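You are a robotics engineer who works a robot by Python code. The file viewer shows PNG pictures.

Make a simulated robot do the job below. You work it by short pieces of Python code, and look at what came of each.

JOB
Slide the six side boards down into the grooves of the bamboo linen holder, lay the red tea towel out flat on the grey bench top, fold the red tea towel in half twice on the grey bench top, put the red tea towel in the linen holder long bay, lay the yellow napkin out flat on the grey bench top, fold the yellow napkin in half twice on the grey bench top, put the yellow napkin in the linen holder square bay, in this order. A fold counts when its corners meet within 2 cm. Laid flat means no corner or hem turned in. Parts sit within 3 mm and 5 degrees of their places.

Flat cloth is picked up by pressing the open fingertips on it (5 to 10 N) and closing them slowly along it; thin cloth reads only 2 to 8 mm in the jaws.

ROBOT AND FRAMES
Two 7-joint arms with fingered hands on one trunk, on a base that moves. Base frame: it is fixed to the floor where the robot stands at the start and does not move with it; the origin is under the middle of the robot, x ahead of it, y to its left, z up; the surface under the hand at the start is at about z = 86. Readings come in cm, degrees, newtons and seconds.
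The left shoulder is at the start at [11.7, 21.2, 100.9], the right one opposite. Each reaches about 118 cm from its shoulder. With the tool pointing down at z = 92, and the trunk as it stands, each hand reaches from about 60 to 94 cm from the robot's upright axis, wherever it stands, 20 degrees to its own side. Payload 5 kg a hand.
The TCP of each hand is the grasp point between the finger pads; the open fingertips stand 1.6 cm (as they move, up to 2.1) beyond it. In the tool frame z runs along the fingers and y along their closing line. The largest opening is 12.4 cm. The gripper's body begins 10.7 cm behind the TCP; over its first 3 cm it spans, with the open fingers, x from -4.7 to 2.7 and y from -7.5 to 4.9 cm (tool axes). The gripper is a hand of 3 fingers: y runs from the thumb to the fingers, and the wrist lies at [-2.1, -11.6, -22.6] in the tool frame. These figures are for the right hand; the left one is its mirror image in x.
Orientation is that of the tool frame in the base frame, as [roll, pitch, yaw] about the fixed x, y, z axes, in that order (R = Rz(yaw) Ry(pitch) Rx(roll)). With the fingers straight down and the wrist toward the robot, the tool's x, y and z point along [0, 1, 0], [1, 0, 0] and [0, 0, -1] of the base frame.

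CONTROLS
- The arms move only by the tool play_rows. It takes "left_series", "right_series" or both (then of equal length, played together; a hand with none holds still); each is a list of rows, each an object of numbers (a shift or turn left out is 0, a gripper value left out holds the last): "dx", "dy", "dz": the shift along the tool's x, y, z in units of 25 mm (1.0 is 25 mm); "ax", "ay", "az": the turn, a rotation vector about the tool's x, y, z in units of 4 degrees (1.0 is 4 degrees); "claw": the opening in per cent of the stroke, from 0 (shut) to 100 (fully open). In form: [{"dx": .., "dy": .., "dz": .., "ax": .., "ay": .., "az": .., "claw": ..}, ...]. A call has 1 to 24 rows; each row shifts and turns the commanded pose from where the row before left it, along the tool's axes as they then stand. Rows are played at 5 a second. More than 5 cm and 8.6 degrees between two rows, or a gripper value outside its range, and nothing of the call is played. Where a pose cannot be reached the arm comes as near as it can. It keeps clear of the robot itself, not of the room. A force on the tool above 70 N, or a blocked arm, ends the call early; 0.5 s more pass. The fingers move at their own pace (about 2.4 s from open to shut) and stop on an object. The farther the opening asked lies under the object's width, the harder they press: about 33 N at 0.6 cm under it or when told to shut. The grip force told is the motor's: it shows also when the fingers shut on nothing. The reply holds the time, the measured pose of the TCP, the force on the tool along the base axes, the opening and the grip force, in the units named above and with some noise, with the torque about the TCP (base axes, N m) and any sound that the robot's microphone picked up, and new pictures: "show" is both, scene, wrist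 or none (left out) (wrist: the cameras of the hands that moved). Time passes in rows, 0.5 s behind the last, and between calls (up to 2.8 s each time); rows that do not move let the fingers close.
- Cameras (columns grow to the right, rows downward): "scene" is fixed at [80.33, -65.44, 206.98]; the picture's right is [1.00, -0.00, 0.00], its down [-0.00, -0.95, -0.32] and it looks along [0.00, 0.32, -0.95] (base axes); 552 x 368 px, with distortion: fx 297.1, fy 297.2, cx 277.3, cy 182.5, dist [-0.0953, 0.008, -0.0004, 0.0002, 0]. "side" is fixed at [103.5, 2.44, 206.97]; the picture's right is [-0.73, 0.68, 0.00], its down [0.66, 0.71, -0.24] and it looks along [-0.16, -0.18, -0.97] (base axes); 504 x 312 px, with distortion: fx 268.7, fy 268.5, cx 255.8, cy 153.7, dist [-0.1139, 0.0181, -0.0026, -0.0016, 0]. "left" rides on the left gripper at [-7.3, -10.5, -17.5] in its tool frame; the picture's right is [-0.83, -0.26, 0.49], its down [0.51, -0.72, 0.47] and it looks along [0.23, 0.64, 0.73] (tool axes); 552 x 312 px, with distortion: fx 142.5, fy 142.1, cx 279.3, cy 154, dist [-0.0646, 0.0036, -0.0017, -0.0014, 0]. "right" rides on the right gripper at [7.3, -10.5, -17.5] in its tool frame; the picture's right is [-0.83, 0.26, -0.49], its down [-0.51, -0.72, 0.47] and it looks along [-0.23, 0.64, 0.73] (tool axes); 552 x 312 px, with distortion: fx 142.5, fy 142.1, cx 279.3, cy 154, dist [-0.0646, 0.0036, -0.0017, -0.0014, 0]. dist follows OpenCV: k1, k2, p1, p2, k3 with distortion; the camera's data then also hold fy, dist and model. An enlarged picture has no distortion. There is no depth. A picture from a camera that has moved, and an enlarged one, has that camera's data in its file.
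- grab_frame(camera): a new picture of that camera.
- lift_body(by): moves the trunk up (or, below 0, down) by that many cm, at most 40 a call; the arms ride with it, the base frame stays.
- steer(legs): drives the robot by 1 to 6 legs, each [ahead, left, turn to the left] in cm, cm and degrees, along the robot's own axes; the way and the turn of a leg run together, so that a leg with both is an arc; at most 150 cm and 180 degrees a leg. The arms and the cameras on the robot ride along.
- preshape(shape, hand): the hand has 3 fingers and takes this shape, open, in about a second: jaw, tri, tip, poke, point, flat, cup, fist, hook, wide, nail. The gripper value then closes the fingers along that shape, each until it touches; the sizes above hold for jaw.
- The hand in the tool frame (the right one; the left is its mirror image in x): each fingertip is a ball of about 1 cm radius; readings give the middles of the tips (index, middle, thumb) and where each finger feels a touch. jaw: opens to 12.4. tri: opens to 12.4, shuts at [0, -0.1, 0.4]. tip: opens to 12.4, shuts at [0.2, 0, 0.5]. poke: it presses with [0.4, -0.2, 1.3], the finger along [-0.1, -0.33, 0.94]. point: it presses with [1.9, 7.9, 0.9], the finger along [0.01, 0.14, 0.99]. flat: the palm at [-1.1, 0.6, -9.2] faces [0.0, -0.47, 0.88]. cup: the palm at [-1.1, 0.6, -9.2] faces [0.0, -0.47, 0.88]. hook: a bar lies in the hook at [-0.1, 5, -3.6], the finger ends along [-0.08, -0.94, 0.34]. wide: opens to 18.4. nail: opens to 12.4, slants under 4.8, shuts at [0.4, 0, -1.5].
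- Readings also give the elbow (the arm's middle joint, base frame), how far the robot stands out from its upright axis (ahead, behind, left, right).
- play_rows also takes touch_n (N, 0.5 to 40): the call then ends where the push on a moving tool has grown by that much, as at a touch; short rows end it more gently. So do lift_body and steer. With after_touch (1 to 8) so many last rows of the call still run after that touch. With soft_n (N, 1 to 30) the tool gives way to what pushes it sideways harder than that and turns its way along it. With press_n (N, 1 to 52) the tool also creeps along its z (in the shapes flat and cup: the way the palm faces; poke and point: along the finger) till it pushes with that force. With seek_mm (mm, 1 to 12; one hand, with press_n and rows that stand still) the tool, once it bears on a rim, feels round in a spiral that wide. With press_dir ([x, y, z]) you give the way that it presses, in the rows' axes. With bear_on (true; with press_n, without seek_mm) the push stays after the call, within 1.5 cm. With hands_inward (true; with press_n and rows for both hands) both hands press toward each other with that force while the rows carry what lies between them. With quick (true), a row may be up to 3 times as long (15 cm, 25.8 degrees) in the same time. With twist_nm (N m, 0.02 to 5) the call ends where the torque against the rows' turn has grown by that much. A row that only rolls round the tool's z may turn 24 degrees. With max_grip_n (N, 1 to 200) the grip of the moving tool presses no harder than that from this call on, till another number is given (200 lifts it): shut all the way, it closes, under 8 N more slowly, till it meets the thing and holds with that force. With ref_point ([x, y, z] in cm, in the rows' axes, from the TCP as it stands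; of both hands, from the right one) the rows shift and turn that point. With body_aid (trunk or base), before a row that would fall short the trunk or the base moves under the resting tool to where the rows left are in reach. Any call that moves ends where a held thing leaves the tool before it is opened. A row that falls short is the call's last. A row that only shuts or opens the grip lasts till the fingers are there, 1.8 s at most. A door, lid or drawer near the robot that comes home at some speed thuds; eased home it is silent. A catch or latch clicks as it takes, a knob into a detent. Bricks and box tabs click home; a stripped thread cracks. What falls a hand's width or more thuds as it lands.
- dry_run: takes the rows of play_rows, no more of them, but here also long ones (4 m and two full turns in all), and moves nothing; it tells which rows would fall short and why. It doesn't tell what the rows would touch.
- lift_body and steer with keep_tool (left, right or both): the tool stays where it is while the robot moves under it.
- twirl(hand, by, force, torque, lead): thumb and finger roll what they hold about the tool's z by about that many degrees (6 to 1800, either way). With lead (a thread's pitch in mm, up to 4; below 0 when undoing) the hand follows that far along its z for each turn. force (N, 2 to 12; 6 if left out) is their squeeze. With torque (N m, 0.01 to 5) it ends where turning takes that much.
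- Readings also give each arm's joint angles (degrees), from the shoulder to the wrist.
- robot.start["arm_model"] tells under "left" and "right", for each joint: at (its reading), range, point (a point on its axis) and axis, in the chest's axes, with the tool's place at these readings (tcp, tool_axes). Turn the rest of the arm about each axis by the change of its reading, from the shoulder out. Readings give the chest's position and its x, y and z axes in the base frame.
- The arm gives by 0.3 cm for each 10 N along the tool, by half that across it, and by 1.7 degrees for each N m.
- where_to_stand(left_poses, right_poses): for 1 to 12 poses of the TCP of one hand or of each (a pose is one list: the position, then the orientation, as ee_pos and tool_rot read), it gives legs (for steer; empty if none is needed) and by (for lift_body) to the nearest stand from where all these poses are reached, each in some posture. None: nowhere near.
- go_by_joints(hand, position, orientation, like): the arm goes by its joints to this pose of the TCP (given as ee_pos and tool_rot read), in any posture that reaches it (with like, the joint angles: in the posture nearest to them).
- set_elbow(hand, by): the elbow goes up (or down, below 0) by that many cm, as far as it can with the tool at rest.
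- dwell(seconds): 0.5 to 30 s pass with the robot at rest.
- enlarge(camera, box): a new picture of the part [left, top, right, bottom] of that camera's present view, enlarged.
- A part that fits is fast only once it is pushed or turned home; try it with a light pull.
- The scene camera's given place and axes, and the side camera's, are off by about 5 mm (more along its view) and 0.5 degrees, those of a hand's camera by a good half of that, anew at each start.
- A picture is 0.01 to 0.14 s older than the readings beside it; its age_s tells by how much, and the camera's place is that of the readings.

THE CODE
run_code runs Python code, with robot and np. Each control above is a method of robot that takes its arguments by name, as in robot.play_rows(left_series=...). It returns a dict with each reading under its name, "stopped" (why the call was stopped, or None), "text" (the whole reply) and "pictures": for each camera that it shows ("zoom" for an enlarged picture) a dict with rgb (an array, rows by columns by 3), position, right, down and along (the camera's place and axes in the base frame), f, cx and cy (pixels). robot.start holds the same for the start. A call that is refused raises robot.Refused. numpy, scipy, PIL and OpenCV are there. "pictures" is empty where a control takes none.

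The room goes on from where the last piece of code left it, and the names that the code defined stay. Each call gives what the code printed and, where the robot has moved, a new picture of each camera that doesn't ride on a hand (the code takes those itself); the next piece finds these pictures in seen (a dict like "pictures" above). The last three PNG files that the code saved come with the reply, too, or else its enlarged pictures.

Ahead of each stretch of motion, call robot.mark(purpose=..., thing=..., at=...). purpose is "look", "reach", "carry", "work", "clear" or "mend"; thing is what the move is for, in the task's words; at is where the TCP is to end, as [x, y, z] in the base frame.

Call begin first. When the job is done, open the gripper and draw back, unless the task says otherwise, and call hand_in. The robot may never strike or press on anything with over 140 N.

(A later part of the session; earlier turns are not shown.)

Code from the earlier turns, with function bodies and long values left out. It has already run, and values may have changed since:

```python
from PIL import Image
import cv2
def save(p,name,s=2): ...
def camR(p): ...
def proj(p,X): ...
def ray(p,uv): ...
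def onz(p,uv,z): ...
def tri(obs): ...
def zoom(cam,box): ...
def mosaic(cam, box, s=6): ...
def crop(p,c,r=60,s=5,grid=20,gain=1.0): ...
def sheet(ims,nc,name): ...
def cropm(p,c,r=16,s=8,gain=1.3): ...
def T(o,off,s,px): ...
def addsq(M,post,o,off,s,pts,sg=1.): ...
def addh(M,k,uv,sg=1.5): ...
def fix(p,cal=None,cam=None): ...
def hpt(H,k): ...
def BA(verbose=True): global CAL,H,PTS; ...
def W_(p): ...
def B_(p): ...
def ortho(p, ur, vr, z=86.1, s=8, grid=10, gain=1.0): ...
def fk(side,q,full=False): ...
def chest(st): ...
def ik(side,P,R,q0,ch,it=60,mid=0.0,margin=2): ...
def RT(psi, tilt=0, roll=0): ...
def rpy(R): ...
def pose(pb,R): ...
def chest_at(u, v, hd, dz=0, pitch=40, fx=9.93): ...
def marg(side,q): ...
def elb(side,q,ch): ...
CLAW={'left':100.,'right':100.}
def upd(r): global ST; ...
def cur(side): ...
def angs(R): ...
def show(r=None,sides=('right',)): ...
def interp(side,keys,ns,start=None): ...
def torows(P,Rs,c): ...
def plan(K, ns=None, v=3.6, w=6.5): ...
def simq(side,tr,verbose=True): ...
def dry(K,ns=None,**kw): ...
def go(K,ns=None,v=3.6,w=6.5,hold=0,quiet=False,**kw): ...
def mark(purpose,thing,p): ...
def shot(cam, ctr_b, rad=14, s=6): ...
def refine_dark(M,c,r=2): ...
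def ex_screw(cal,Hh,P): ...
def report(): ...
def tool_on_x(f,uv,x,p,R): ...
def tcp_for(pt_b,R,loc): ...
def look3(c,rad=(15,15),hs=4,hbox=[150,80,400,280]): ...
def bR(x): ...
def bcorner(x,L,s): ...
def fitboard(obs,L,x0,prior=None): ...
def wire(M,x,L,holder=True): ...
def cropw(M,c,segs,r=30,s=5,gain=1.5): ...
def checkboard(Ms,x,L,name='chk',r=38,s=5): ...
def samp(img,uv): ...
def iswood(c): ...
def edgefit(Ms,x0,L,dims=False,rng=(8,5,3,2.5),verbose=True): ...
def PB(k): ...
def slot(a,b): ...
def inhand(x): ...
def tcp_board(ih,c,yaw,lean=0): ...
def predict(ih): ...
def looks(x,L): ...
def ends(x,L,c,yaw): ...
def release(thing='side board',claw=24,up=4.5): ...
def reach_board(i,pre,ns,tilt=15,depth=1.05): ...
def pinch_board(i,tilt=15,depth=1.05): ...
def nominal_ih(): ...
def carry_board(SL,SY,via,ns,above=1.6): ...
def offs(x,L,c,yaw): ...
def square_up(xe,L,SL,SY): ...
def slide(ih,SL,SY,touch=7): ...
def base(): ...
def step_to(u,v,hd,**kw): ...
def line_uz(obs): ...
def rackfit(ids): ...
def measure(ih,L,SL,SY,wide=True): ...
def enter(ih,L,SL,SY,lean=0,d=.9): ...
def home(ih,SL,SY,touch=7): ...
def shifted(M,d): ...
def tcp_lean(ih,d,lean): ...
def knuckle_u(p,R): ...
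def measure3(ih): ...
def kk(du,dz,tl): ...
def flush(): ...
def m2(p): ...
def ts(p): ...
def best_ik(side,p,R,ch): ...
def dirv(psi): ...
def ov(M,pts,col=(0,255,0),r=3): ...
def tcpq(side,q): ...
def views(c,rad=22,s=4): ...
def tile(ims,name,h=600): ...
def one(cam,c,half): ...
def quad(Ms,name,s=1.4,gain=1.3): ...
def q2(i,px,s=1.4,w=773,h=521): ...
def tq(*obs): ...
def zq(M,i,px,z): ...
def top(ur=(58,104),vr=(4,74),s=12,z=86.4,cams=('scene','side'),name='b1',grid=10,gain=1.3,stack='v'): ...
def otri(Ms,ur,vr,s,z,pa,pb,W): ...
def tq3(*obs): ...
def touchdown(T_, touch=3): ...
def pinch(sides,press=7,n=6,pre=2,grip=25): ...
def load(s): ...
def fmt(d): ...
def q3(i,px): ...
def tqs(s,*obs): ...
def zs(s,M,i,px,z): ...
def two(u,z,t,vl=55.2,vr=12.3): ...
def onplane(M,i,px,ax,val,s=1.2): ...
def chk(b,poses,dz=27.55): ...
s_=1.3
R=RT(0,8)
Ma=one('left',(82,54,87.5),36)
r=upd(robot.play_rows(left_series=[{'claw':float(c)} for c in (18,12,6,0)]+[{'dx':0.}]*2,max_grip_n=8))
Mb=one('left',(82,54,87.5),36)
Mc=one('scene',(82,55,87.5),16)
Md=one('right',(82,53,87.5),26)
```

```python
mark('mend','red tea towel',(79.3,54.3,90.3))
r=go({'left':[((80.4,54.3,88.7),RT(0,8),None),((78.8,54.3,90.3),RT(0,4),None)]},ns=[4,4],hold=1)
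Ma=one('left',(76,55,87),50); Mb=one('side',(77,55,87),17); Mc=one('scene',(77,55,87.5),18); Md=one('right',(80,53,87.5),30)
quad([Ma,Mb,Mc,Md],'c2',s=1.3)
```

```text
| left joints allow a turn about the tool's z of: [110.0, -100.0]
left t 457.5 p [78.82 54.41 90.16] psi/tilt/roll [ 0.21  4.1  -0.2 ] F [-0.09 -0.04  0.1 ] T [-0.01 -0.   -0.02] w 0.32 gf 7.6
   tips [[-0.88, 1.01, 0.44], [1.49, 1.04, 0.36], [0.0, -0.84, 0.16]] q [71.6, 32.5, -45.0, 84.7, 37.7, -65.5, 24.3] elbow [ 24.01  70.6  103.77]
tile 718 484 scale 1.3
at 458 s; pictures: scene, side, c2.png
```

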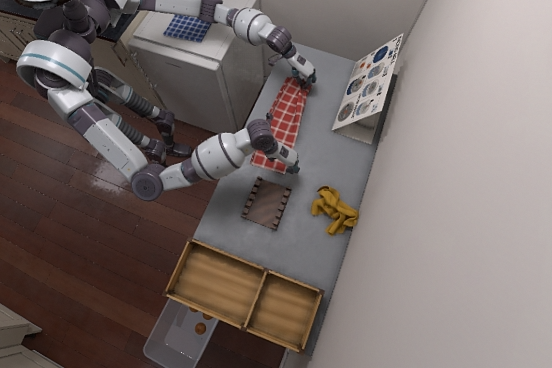

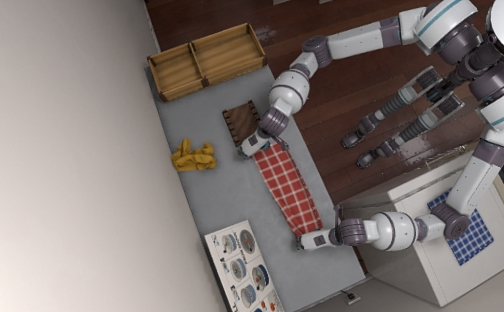

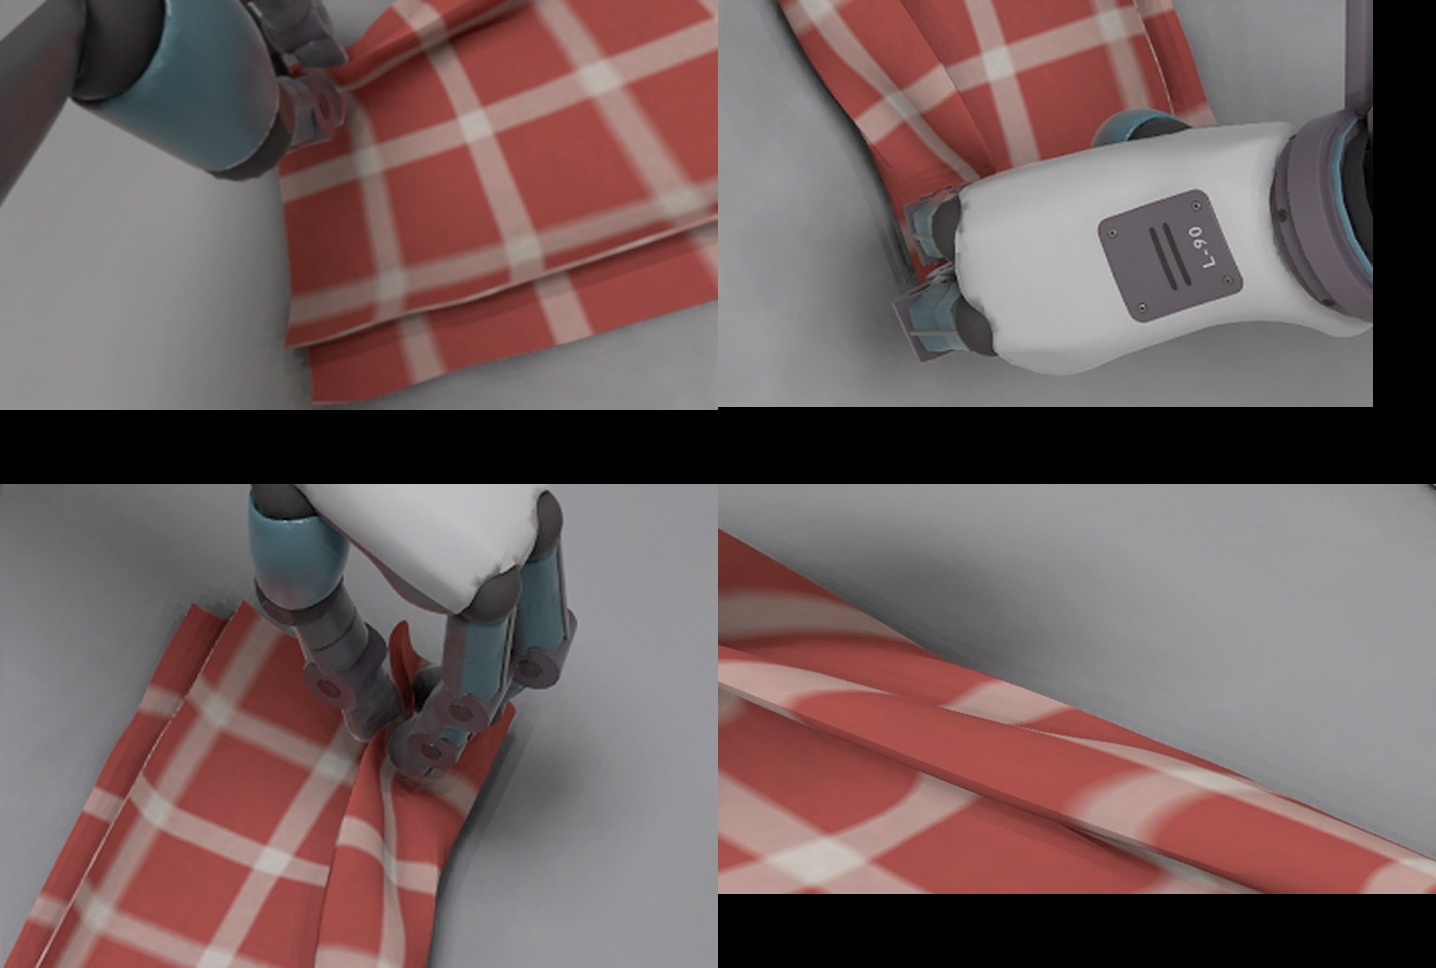

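```python
Ms=top((60,96),(4,64),s=11,stack='h',name='c1',grid=5)
print('D',tqs(1.3,(Ma,0,(285,347)),(Mc,2,(244,601))),'C',tqs(1.3,(Ma,0,(312,403)),(Mc,2,(192,604))))
```

```text
D (array([71.48, 58.95, 87.38]), array([0.01, 0.01])) C (array([69.67, 58.34, 87.14]), array([0.03, 0.03]))
at 458 s; pictures: c1.png
```

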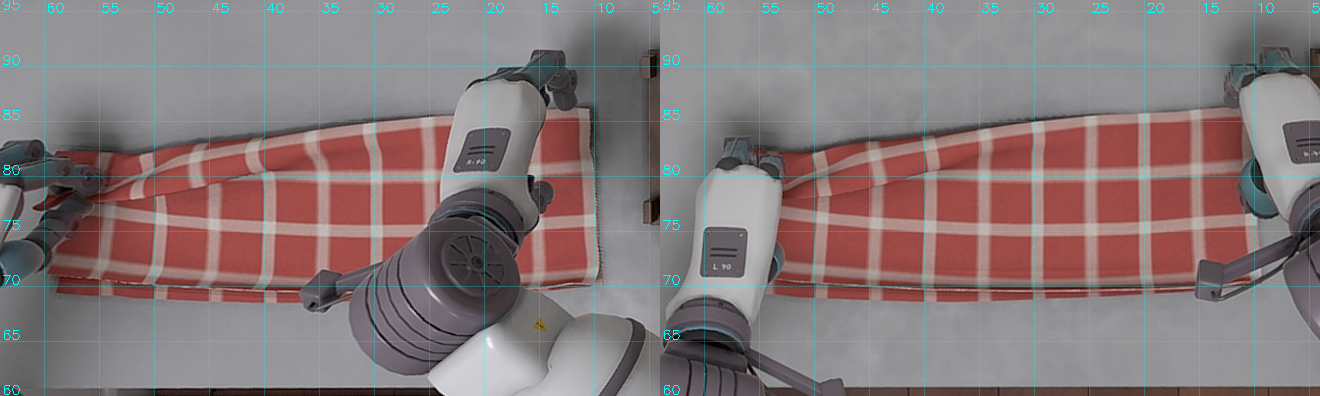

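```python
mark('mend','red tea towel',(82.3,54.3,88.6))
r=go({'left':[((80.9,54.3,89.8),RT(0,0),None),((82.3,54.3,88.7),RT(0,-4),None)]},ns=[3,3],hold=1,quiet=True)
Ma=one('scene',(77,55,87.5),18)
r=upd(robot.play_rows(left_series=[{'claw':16.},{'claw':32.,'dz':-0.1},{'claw':48.,'dz':-0.15},{'claw':64.,'dz':-0.3},{'claw':78.,'dz':-0.3,'dy':-0.4},{'dy':-0.5},{'dy':-0.3}])); CLAW['left']=78.; show(r,('left',))
Mb=one('left',(77,55,87),54); Mc=one('scene',(77,55,87.5),18); Md=one('right',(82,52,87.5),30)
quad([Ma,Mb,Mc,Md],'c2',s=1.3)
Ms=top((60,96),(4,64),s=11,stack='h',name='c1',grid=5)
```

```text
| left joints allow a turn about the tool's z of: [90.0, -90.0]
left t 461.9 p [79.59 54.2  90.98] psi/tilt/roll [-0.4 -3.8  0. ] F [-0.24 -0.2   0.7 ] T [0.02 0.02 0.  ] w 8.41 gf 0.0
   tips [[-0.82, 5.3, 0.5], [1.64, 5.29, 0.51], [0.0, -5.3, 0.41]] q [76.8, 29.5, -46.6, 78.1, 42.7, -72.5, 20.6] elbow [ 28.18  69.13 105.94]
tile 718 484 scale 1.3
at 462 s; pictures: scene, side, c2.png, c1.png
```

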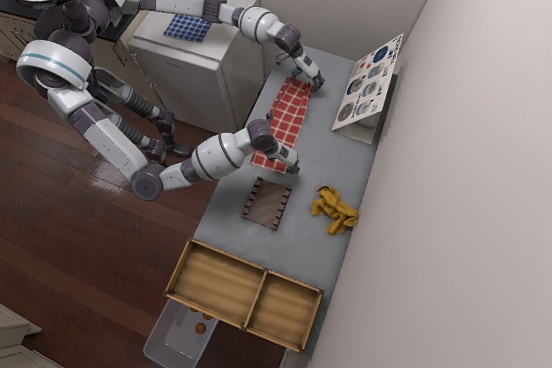

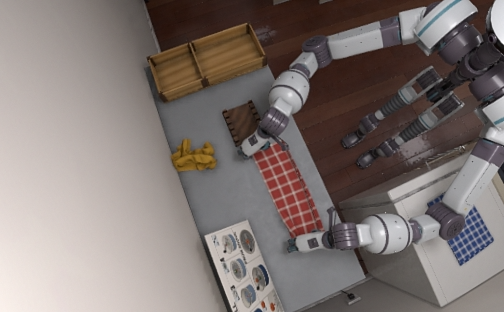

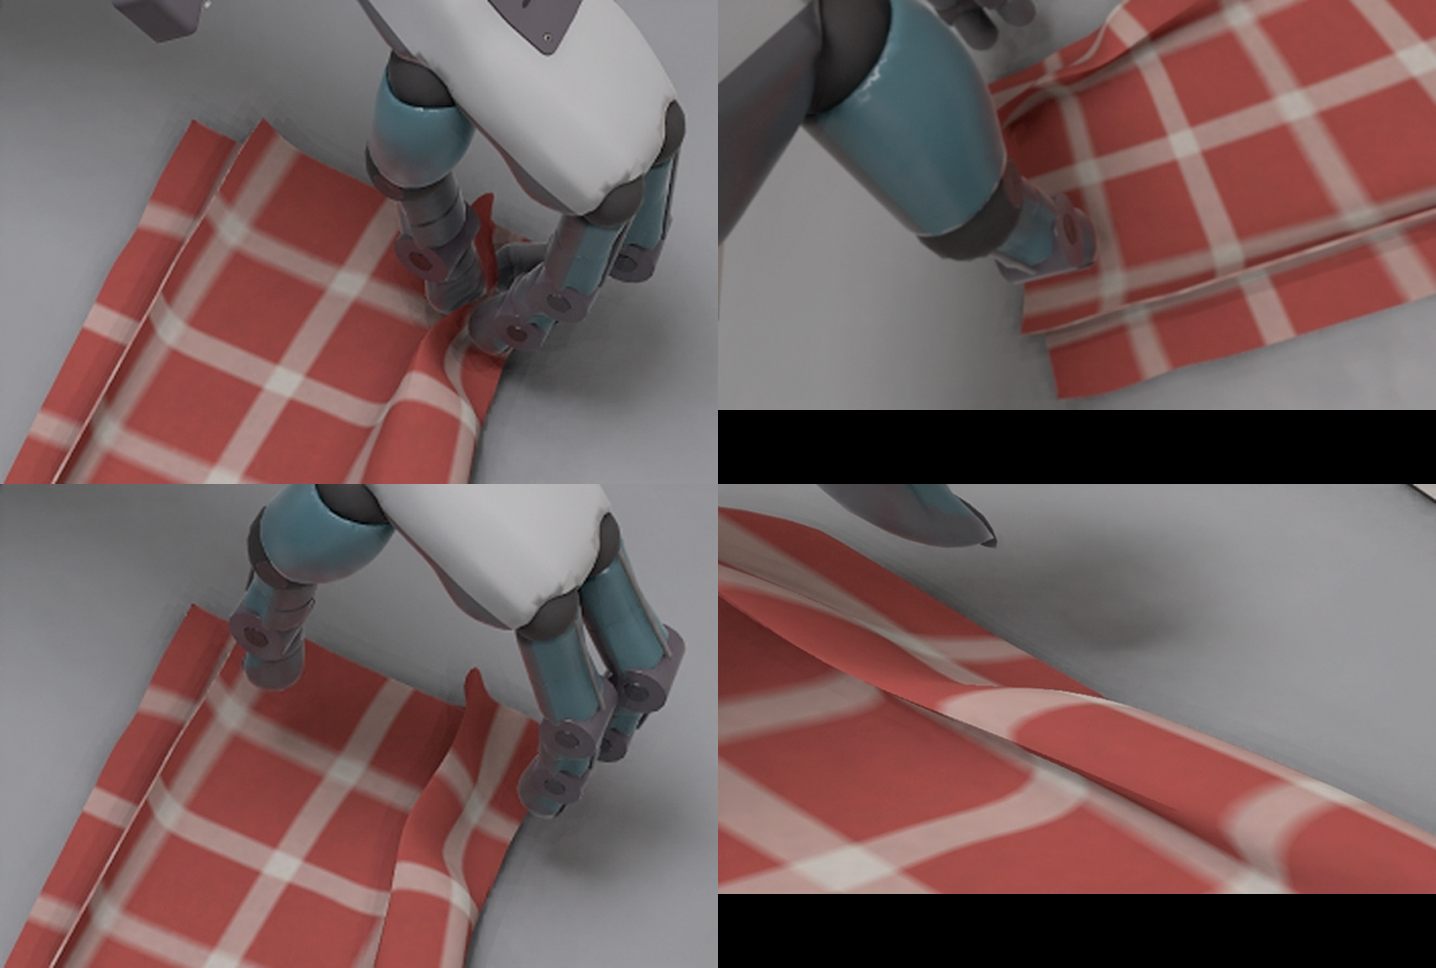

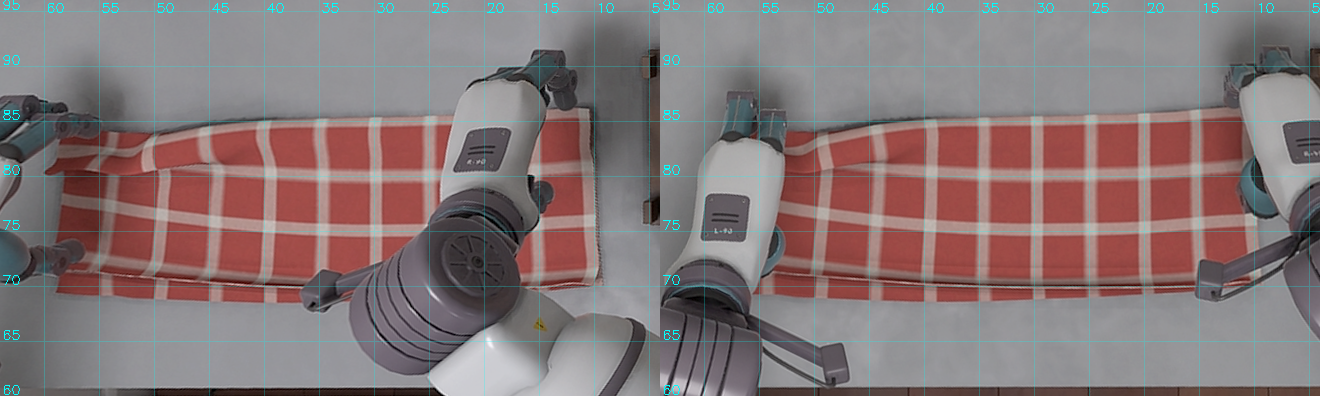

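```python
R=RT(0,0.7)
mark('mend','red tea towel',(77.7,54.3,87.7))
r=go({'left':[((76.4,54.3,89.6),R,79)]},ns=[4],hold=1,quiet=True); show(None,('left',))
r=go({'left':[((76.4,54.3,87.4),R,None)]},ns=[5],touch_n=3,quiet=True)
r=upd(robot.play_rows(left_series=[{'dx':0.}]*3,press_n=6)); print(load('left')); print(r['left_touch'])
Ma=one('scene',(77,55,87),18); Mb=one('left',(76,55,87),54)
quad([Ma,Mb],'c2',s=1.3)
```

```text
left t 463.4 p [76.18 54.41 89.76] psi/tilt/roll [-0.   0.4  0.2] F [-0.01 -0.54  0.1 ] T [-0.03 -0.    0.03] w 9.63 gf 0.1
   tips [[-0.92, 5.78, 0.58], [1.54, 5.92, 0.54], [0.14, -5.86, 0.31]] q [71.1, 33.8, -45.4, 87.2, 39.3, -69.5, 24.9] elbow [ 23.64  71.15 103.64]
{'N': np.float64(4.2), 'Fy': np.float64(-0.3), 'y': np.float64(6.58), 'x': np.float64(2.53), 'tilt': np.float64(0.9), 'w': 9.75, 'z': np.float64(87.55), 'tips': [[5.92, 0.49], [5.81, 0.47], [-6.0, 0.36]]}
Traceback (most recent call last):
  File "code165", line 5, in <module>
    r=upd(robot.play_rows(left_series=[{'dx':0.}]*3,press_n=6)); print(load('left')); print(r['left_touch'])
                                                                                            ~^^^^^^^^^^^^^^
KeyError: 'left_touch'
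at 466 s; pictures: scene, side
```

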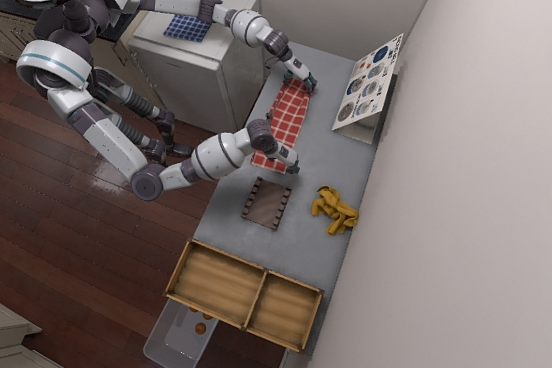

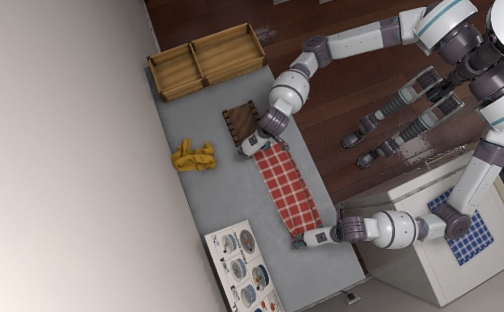

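```python
print(r['text'])
Ma=one('scene',(77,55,87),18); Mb=one('left',(76,55,87),54)
quad([Ma,Mb],'c2',s=1.3)
```

```text
time_s: 466.5
left_ee_pos: [90.85, 22.87, 87.55]
left_tool_rot: [179.1, -0.3, 68.8]
left_force: [-0.4, -0.2, 5.2]
left_mean force: [-0.39, 0.12, 4.17]
left_torque: [0.0, -0.29, 0.04]
left_grip_width: 9.75
left_finger_force: 0.0
left_shape: jaw
left_fingertips: [[-0.91, 5.92, 0.49], [1.59, 5.81, 0.47], [-0.01, -6.0, 0.36]]
left_joint angles: [70.4, 33.5, -46.4, 86.0, 38.3, -67.2, 25.3]
left_elbow: [47.85, 57.89, 103.12]
right_ee_pos: [82.51, -18.87, 92.65]
right_tool_rot: [-169.0, 0.0, 68.8]
right_force: [-0.1, -0.3, 0.9]
right_mean force: [0.01, -0.02, 0.0]
right_torque: [0.02, 0.02, -0.03]
right_grip_width: 5.82
right_finger_force: 0.1
right_shape: jaw
right_fingertips: [[0.75, 3.87, 0.51], [-1.57, 3.94, 0.55], [0.03, -3.98, 0.39]]
right_joint angles: [74.8, 32.4, -42.0, 83.5, 36.8, -88.5, 40.6]
right_elbow: [34.62, -31.51, 105.37]
left joints allow a turn about the tool's z of: [120.0, -90.0]
trunk travel left (down, up): [-47.9, 8.5]
robot x, y, heading: [2.6, 19.82, -9.6]
stands out: [96.2, 26.0, 55.2, 54.4]
chest position: [6.17, 18.8, 129.67]
chest axes: [[0.9108, -0.1566, -0.3819], [0.1694, 0.9855, 0.0001], [0.3764, -0.0648, 0.9242]]
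tile 718 484 scale 1.3
at 466 s; pictures: c2.png
```

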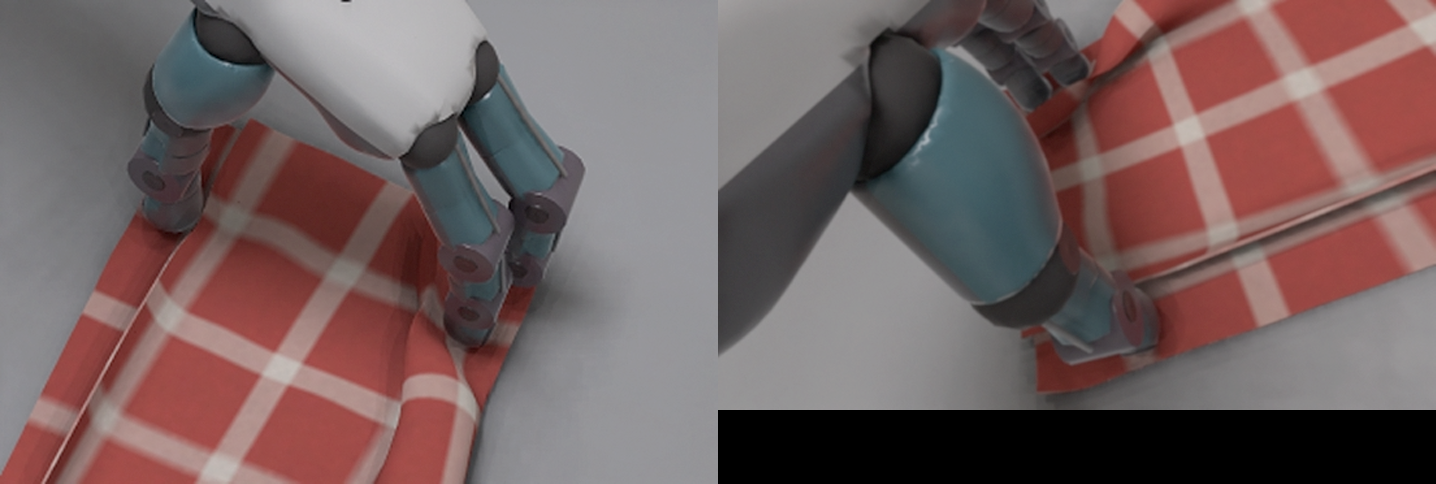

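```python
r=upd(robot.play_rows(left_series=[{'ax':-0.25},{'ax':-0.25},{'dx':0.},{'dx':0.},{'dx':0.}],press_n=6)); print(load('left'))
```

```text
{'N': np.float64(7.3), 'Fy': np.float64(0.9), 'y': np.float64(-6.35), 'x': np.float64(0.45), 'tilt': np.float64(2.0), 'w': 9.92, 'z': np.float64(87.69), 'tips': [[5.92, 0.49], [5.81, 0.47], [-6.02, 0.34]]}
at 468 s; pictures: scene, side
```

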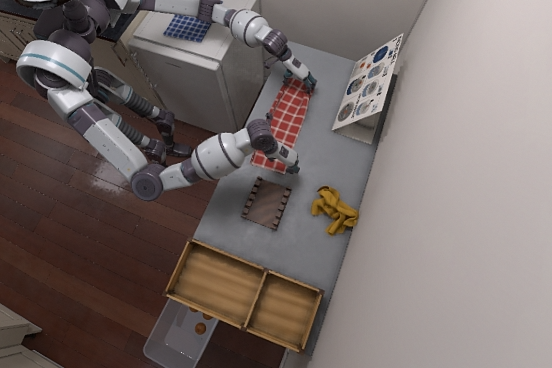

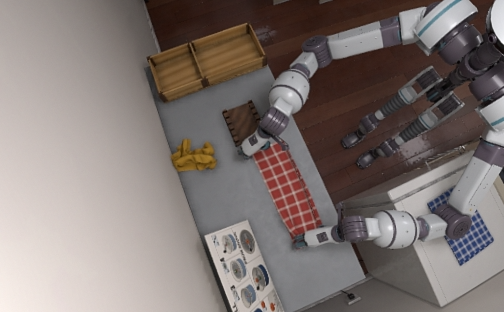

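```python
cs=np.linspace(80,100,6)[1:]
rows=[{'ax':0.2},{'dx':0.}]+[{'claw':float(c),'dy':0.0615*4/2.5} for c in cs]+[{'dx':0.}]*2
r=upd(robot.play_rows(left_series=rows,press_n=6)); CLAW['left']=100.; print(load('left')); show(r,('left',))
Ma=one('scene',(77,55,87),18); Mb=one('left',(76,55,87),54); Md=one('right',(82,52,87.5),30); Mc=one('side',(78,53,87),17)
quad([Ma,Mb,Mc,Md],'c2',s=1.3)
```

```text
{'N': np.float64(2.9), 'Fy': np.float64(0.5), 'y': np.float64(-5.53), 'x': np.float64(1.03), 'tilt': np.float64(1.6), 'w': 11.32, 'z': np.float64(87.41), 'tips': [[7.04, 0.39], [7.17, 0.52], [-7.53, -0.01]]}
  | left joints allow a turn about the tool's z of: [110.0, -100.0]
left t 470.2 p [77.59 54.21 87.41] psi/tilt/roll [-0.   1.6 -0. ] F [-1.72  0.3   3.2 ] T [ 0.04  0.15 -0.01] w 11.32 gf 0.0
   tips [[-0.85, 7.04, 0.39], [1.56, 7.17, 0.52], [-0.01, -7.53, -0.01]] q [70.8, 32.5, -46.3, 84.0, 38.1, -66.0, 24.6] elbow [ 24.08  70.63 102.74]
tile 718 484 scale 1.3
at 471 s; pictures: scene, side, c2.png
```

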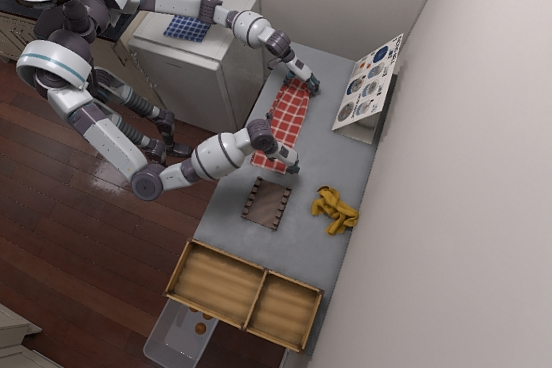

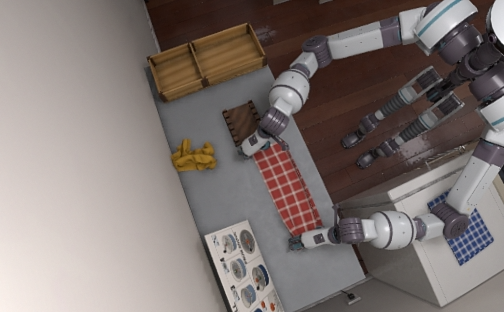

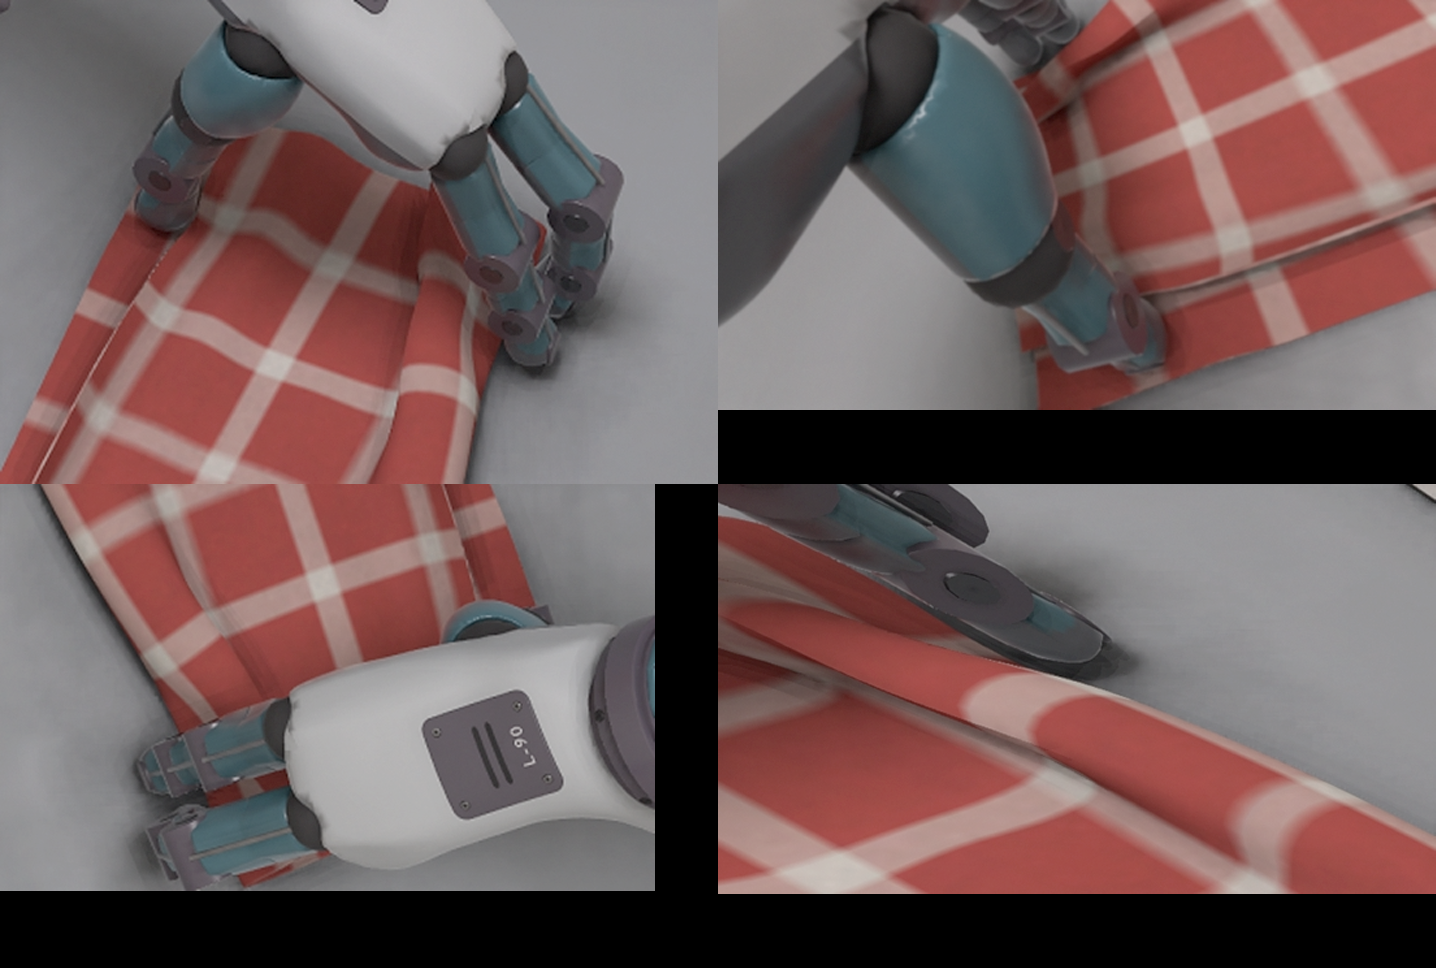

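```python
R=RT(0,0.5); p,_=cur('left')
mark('mend','red tea towel',(77,54.8,87.7))
r=go({'left':[(p+[0.1,0,2.0],R,96),((78.25,54.8,89.8),R,63)]},ns=[2,4],hold=2,quiet=True); show(None,('left',))
Mc=one('scene',(77,55,87),18)
r=go({'left':[((78.25,54.8,87.4),R,None)]},ns=[5],touch_n=3,quiet=True)
r=upd(robot.play_rows(left_series=[{'dx':0.}]*4,press_n=8)); print(load('left'))
Ma=one('scene',(77,55,87),18); Mb=one('left',(76,55,87),54)
quad([Ma,Mb,Mc],'c2',s=1.3)
```

```text
left t 472.8 p [78.39 54.73 89.65] psi/tilt/roll [0.3 0.8 0. ] F [ 0.23  0.52 -0.1 ] T [-0.    0.01 -0.01] w 7.71 gf 0.0
   tips [[-0.84, 4.7, 0.55], [1.6, 4.89, 0.53], [-0.03, -4.76, 0.39]] q [72.7, 32.2, -45.7, 83.3, 39.5, -68.0, 23.5] elbow [ 25.    70.73 103.97]
{'N': np.float64(6.4), 'Fy': np.float64(0.8), 'y': np.float64(-2.78), 'x': np.float64(1.5), 'tilt': np.float64(0.6), 'w': 7.85, 'z': np.float64(87.71), 'tips': [[4.79, 0.54], [4.89, 0.53], [-5.04, 0.37]]}
tile 718 484 scale 1.3
at 476 s; pictures: scene, side, c2.png
```

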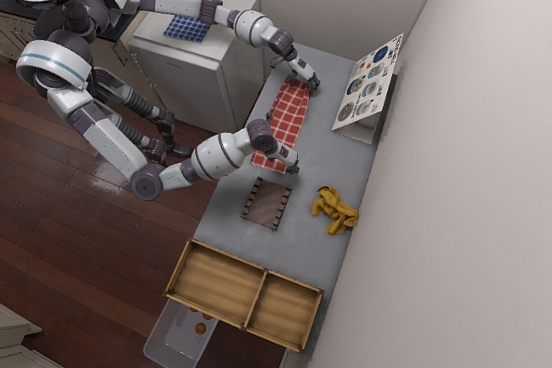

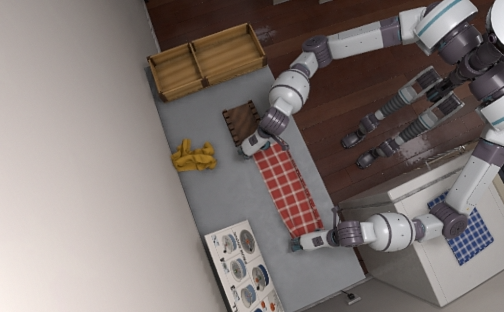

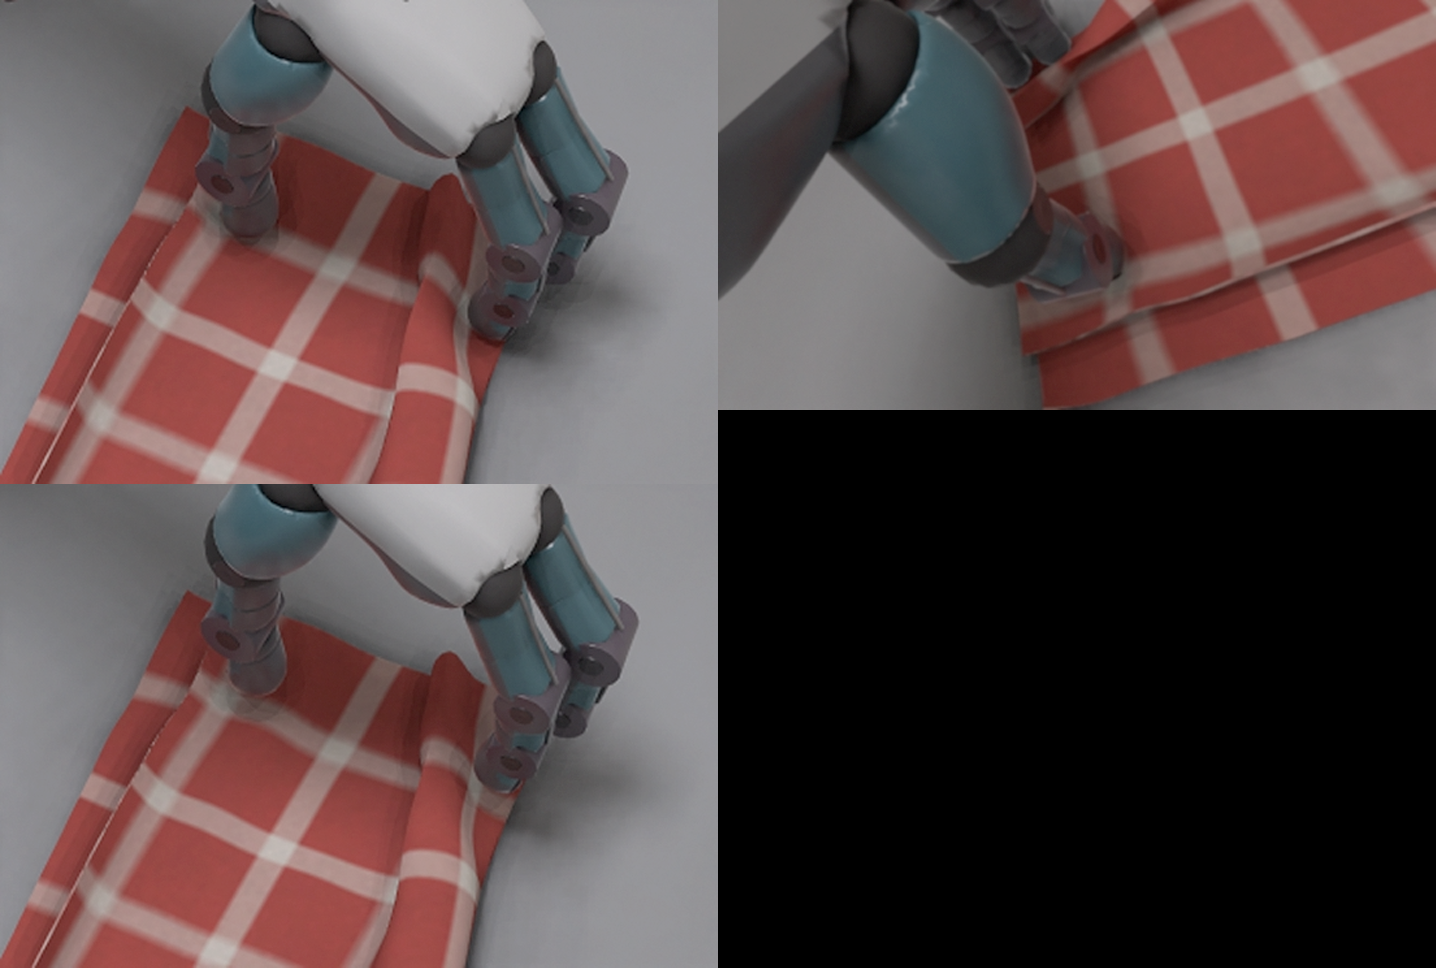

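```python
cs=np.linspace(63,82.5,6)[1:]
rows=[{'ax':0.13},{'dx':0.}]+[{'claw':float(c),'dy':-0.0615*3.9/2.5} for c in cs]+[{'dx':0.}]*2+[{'dz':-0.3},{'dz':-0.6},{'dz':-0.5}]
r=upd(robot.play_rows(left_series=rows)); CLAW['left']=82.5; show(r,('left',))
Ma=one('scene',(77,55,87),18); Mb=one('left',(75,55,87),54); Md=one('right',(82,52,87.5),30); Mc=one('side',(78,53,87),17)
quad([Ma,Mb,Mc,Md],'c2',s=1.3)
```

```text
| left joints allow a turn about the tool's z of: [120.0, -90.0]
left t 478.5 p [76.9  54.81 90.78] psi/tilt/roll [-0.2  0.2 -0.1] F [-0.08 -0.89  0.  ] T [ 0.02  0.02 -0.05] w 9.98 gf 0.0
   tips [[-0.95, 5.98, 0.49], [1.48, 5.98, 0.48], [0.03, -6.19, 0.27]] q [72.2, 33.3, -44.7, 85.8, 40.4, -70.3, 23.4] elbow [ 24.36  71.25 104.27]
tile 718 484 scale 1.3
at 478 s; pictures: scene, side, c2.png
```

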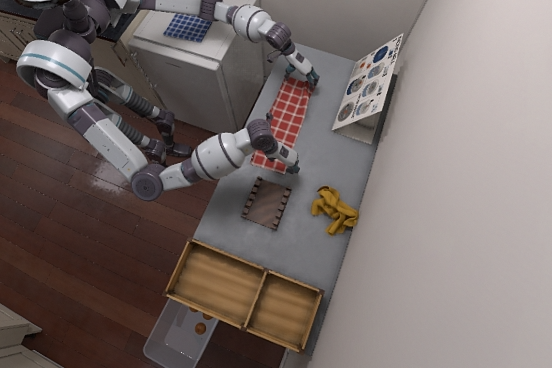

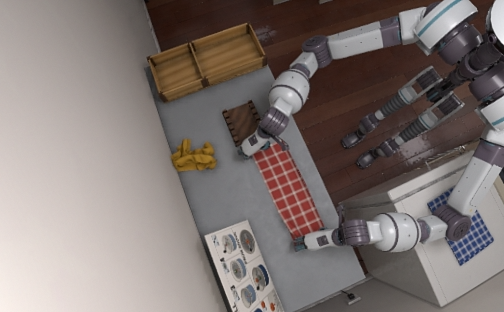

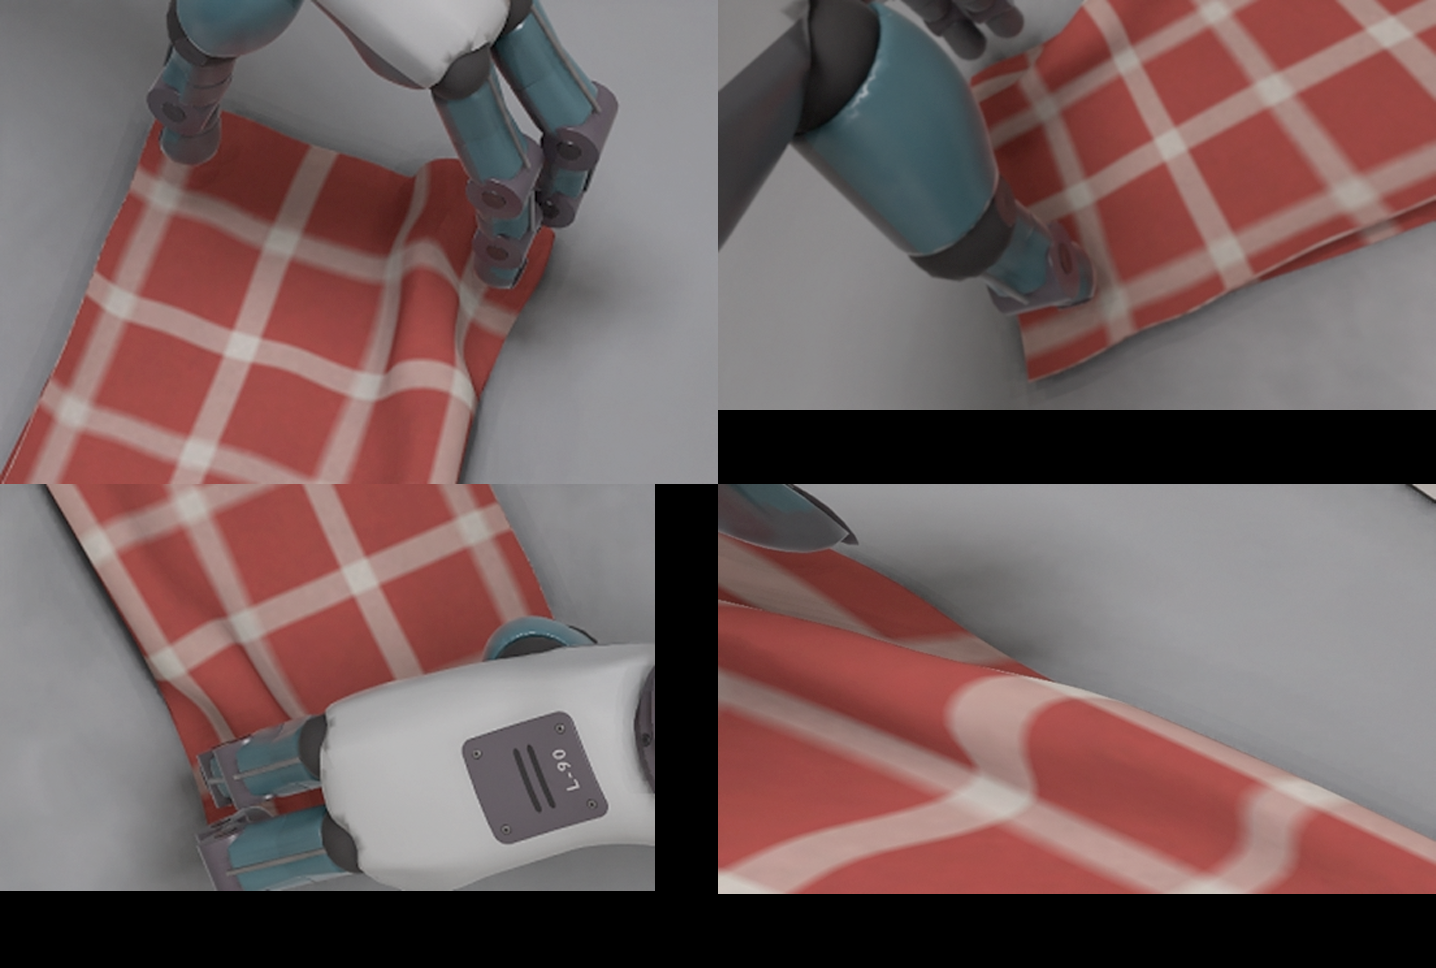

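```python
mark('reach','red tea towel',(76.9,33.8,91))
K={'left':[((73,60,93.5),RT(-15,12),55),((66,67,92.5),RT(-38,30),48)],'right':[((80.5,22,94.5),RT(45,-4),42),((76.9,33.8,91),RT(90,0.2),36)]}
r=go(K,ns=[7,7],hold=1)
Ms=top((60,96),(4,64),s=11,stack='h',name='c1',grid=5)
Ma=one('left',(70,57.5,86.8),26); Mb=one('side',(71,57.5,86.5),14); Mc=one('scene',(71,57,86.5),15); Md=one('scene',(72,10,86.5),15)
quad([Ma,Mb,Mc,Md],'c2',s=1.3)
```

```text
| left joints allow a turn about the tool's z of: [140.0, -20.0]
  | right joints allow a turn about the tool's z of: [130.0, -80.0]
left t 482.0 p [66.15 66.95 92.77] psi/tilt/roll [-38.1  30.   -0. ] F [ 0.3   0.33 -0.5 ] T [ 0.   -0.01  0.  ] w 5.92 gf 0.1
   tips [[-0.77, 3.95, 0.52], [1.55, 3.99, 0.46], [0.06, -4.01, 0.37]] q [51.1, 51.8, -25.3, 87.5, 105.4, -46.1, -54.3] elbow [  6.47  80.25 103.59]
right t 482.0 p [76.74 33.99 90.92] psi/tilt/roll [89.8  0.3 -0.2] F [-1.   -0.18  0.2 ] T [ 0.02  0.02 -0.02] w 4.44 gf 0.0
   tips [[0.8, 3.23, 0.49], [-1.61, 3.21, 0.52], [0.0, -3.31, 0.52]] q [78.6, 20.3, -47.2, 71.6, 75.4, -76.5, -44.4] elbow [ 46.42  -6.66 105.01]
tile 718 484 scale 1.3
at 482 s; pictures: scene, side, c1.png, c2.png
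```

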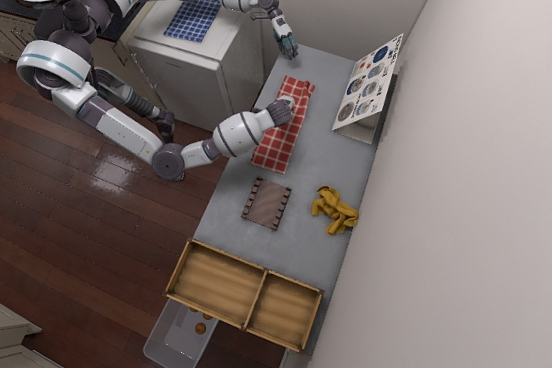

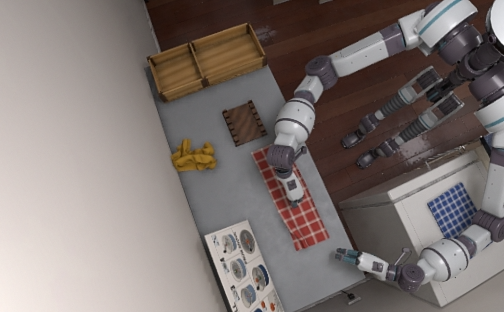

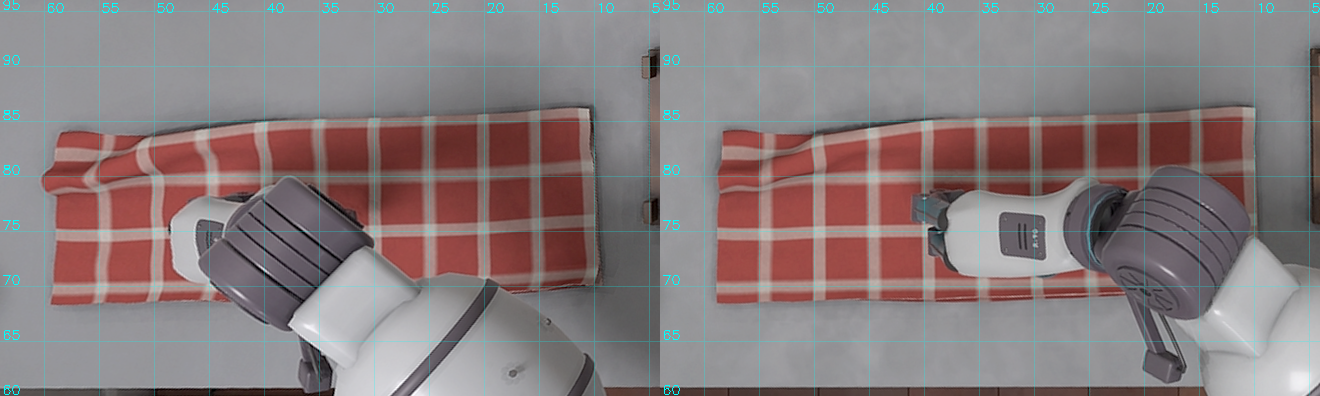

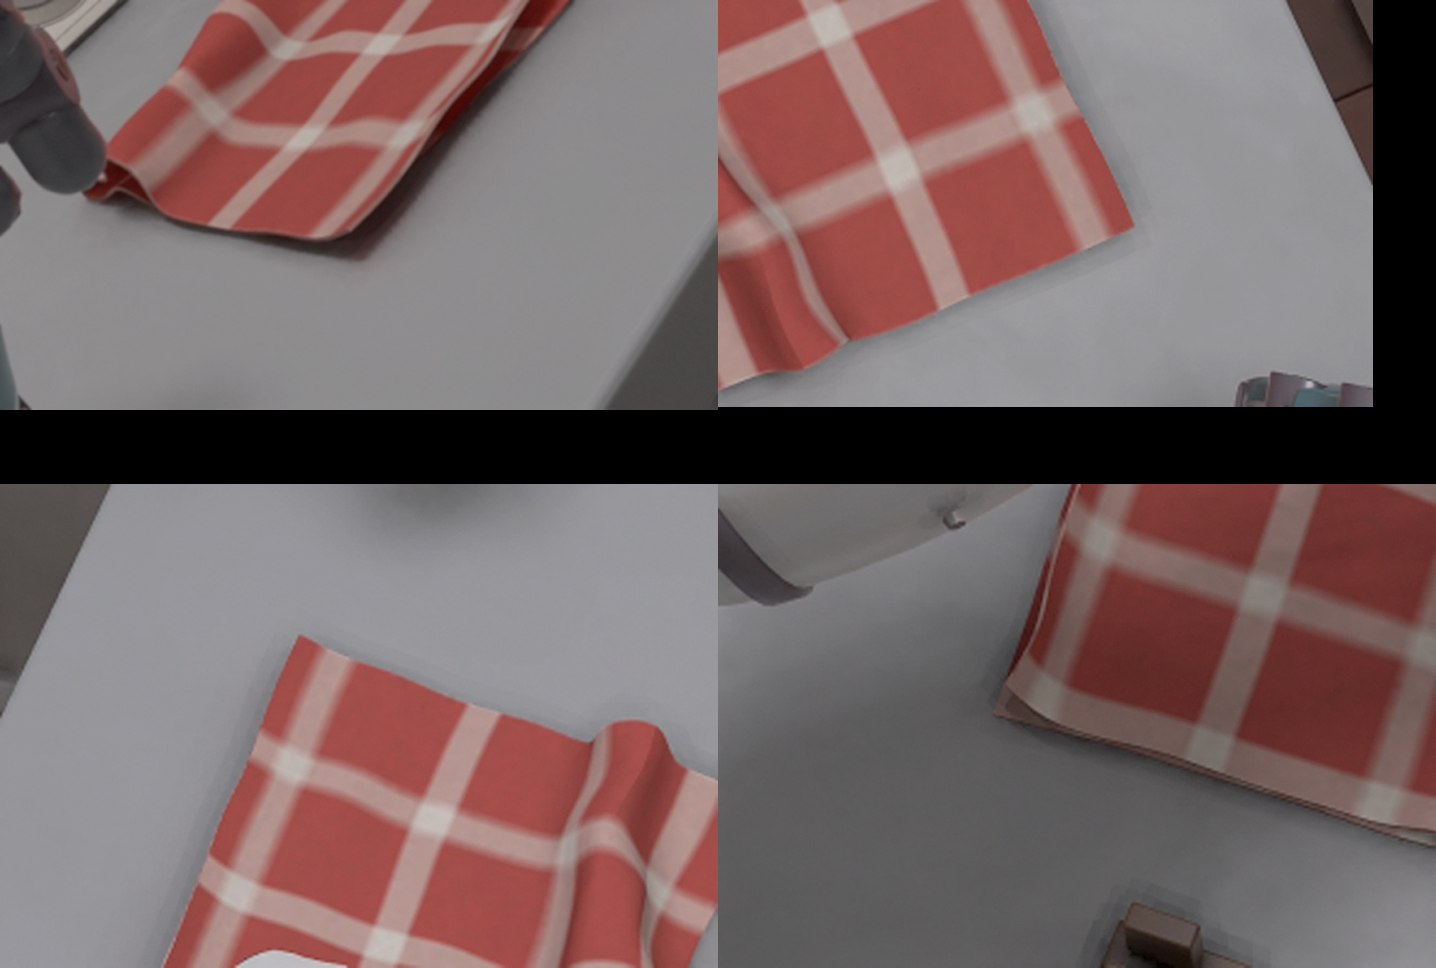

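```python
im=Ma['rgb'][110:230,150:400].astype(float)/255
im=np.clip(im*1.7,0,1)**0.8
Image.fromarray(cv2.resize((im*255).astype(np.uint8),None,fx=4,fy=4,interpolation=cv2.INTER_CUBIC)).save('c3.png')
print('D',tqs(1.3,(Ma,0,(351,233)),(Mb,1,(1134,227)),(Mc,2,(300,635))))
for P in [(69.5,58.4,86.9),(69.5,58.4,86.4),(70.3,58.4,86.6)]:
    uv=proj(fix(Ma),W_(P))[0]; print(P,(uv-[150,110])*4)
```

```text
D (array([68.59, 58.91, 86.96]), array([0.03, 0.07, 0.07]))
(69.5, 58.4, 86.9) [441.41 226.13]
(69.5, 58.4, 86.4) [468.29 267.25]
(70.3, 58.4, 86.6) [395.21 241.49]
at 482 s; pictures: c3.png
```

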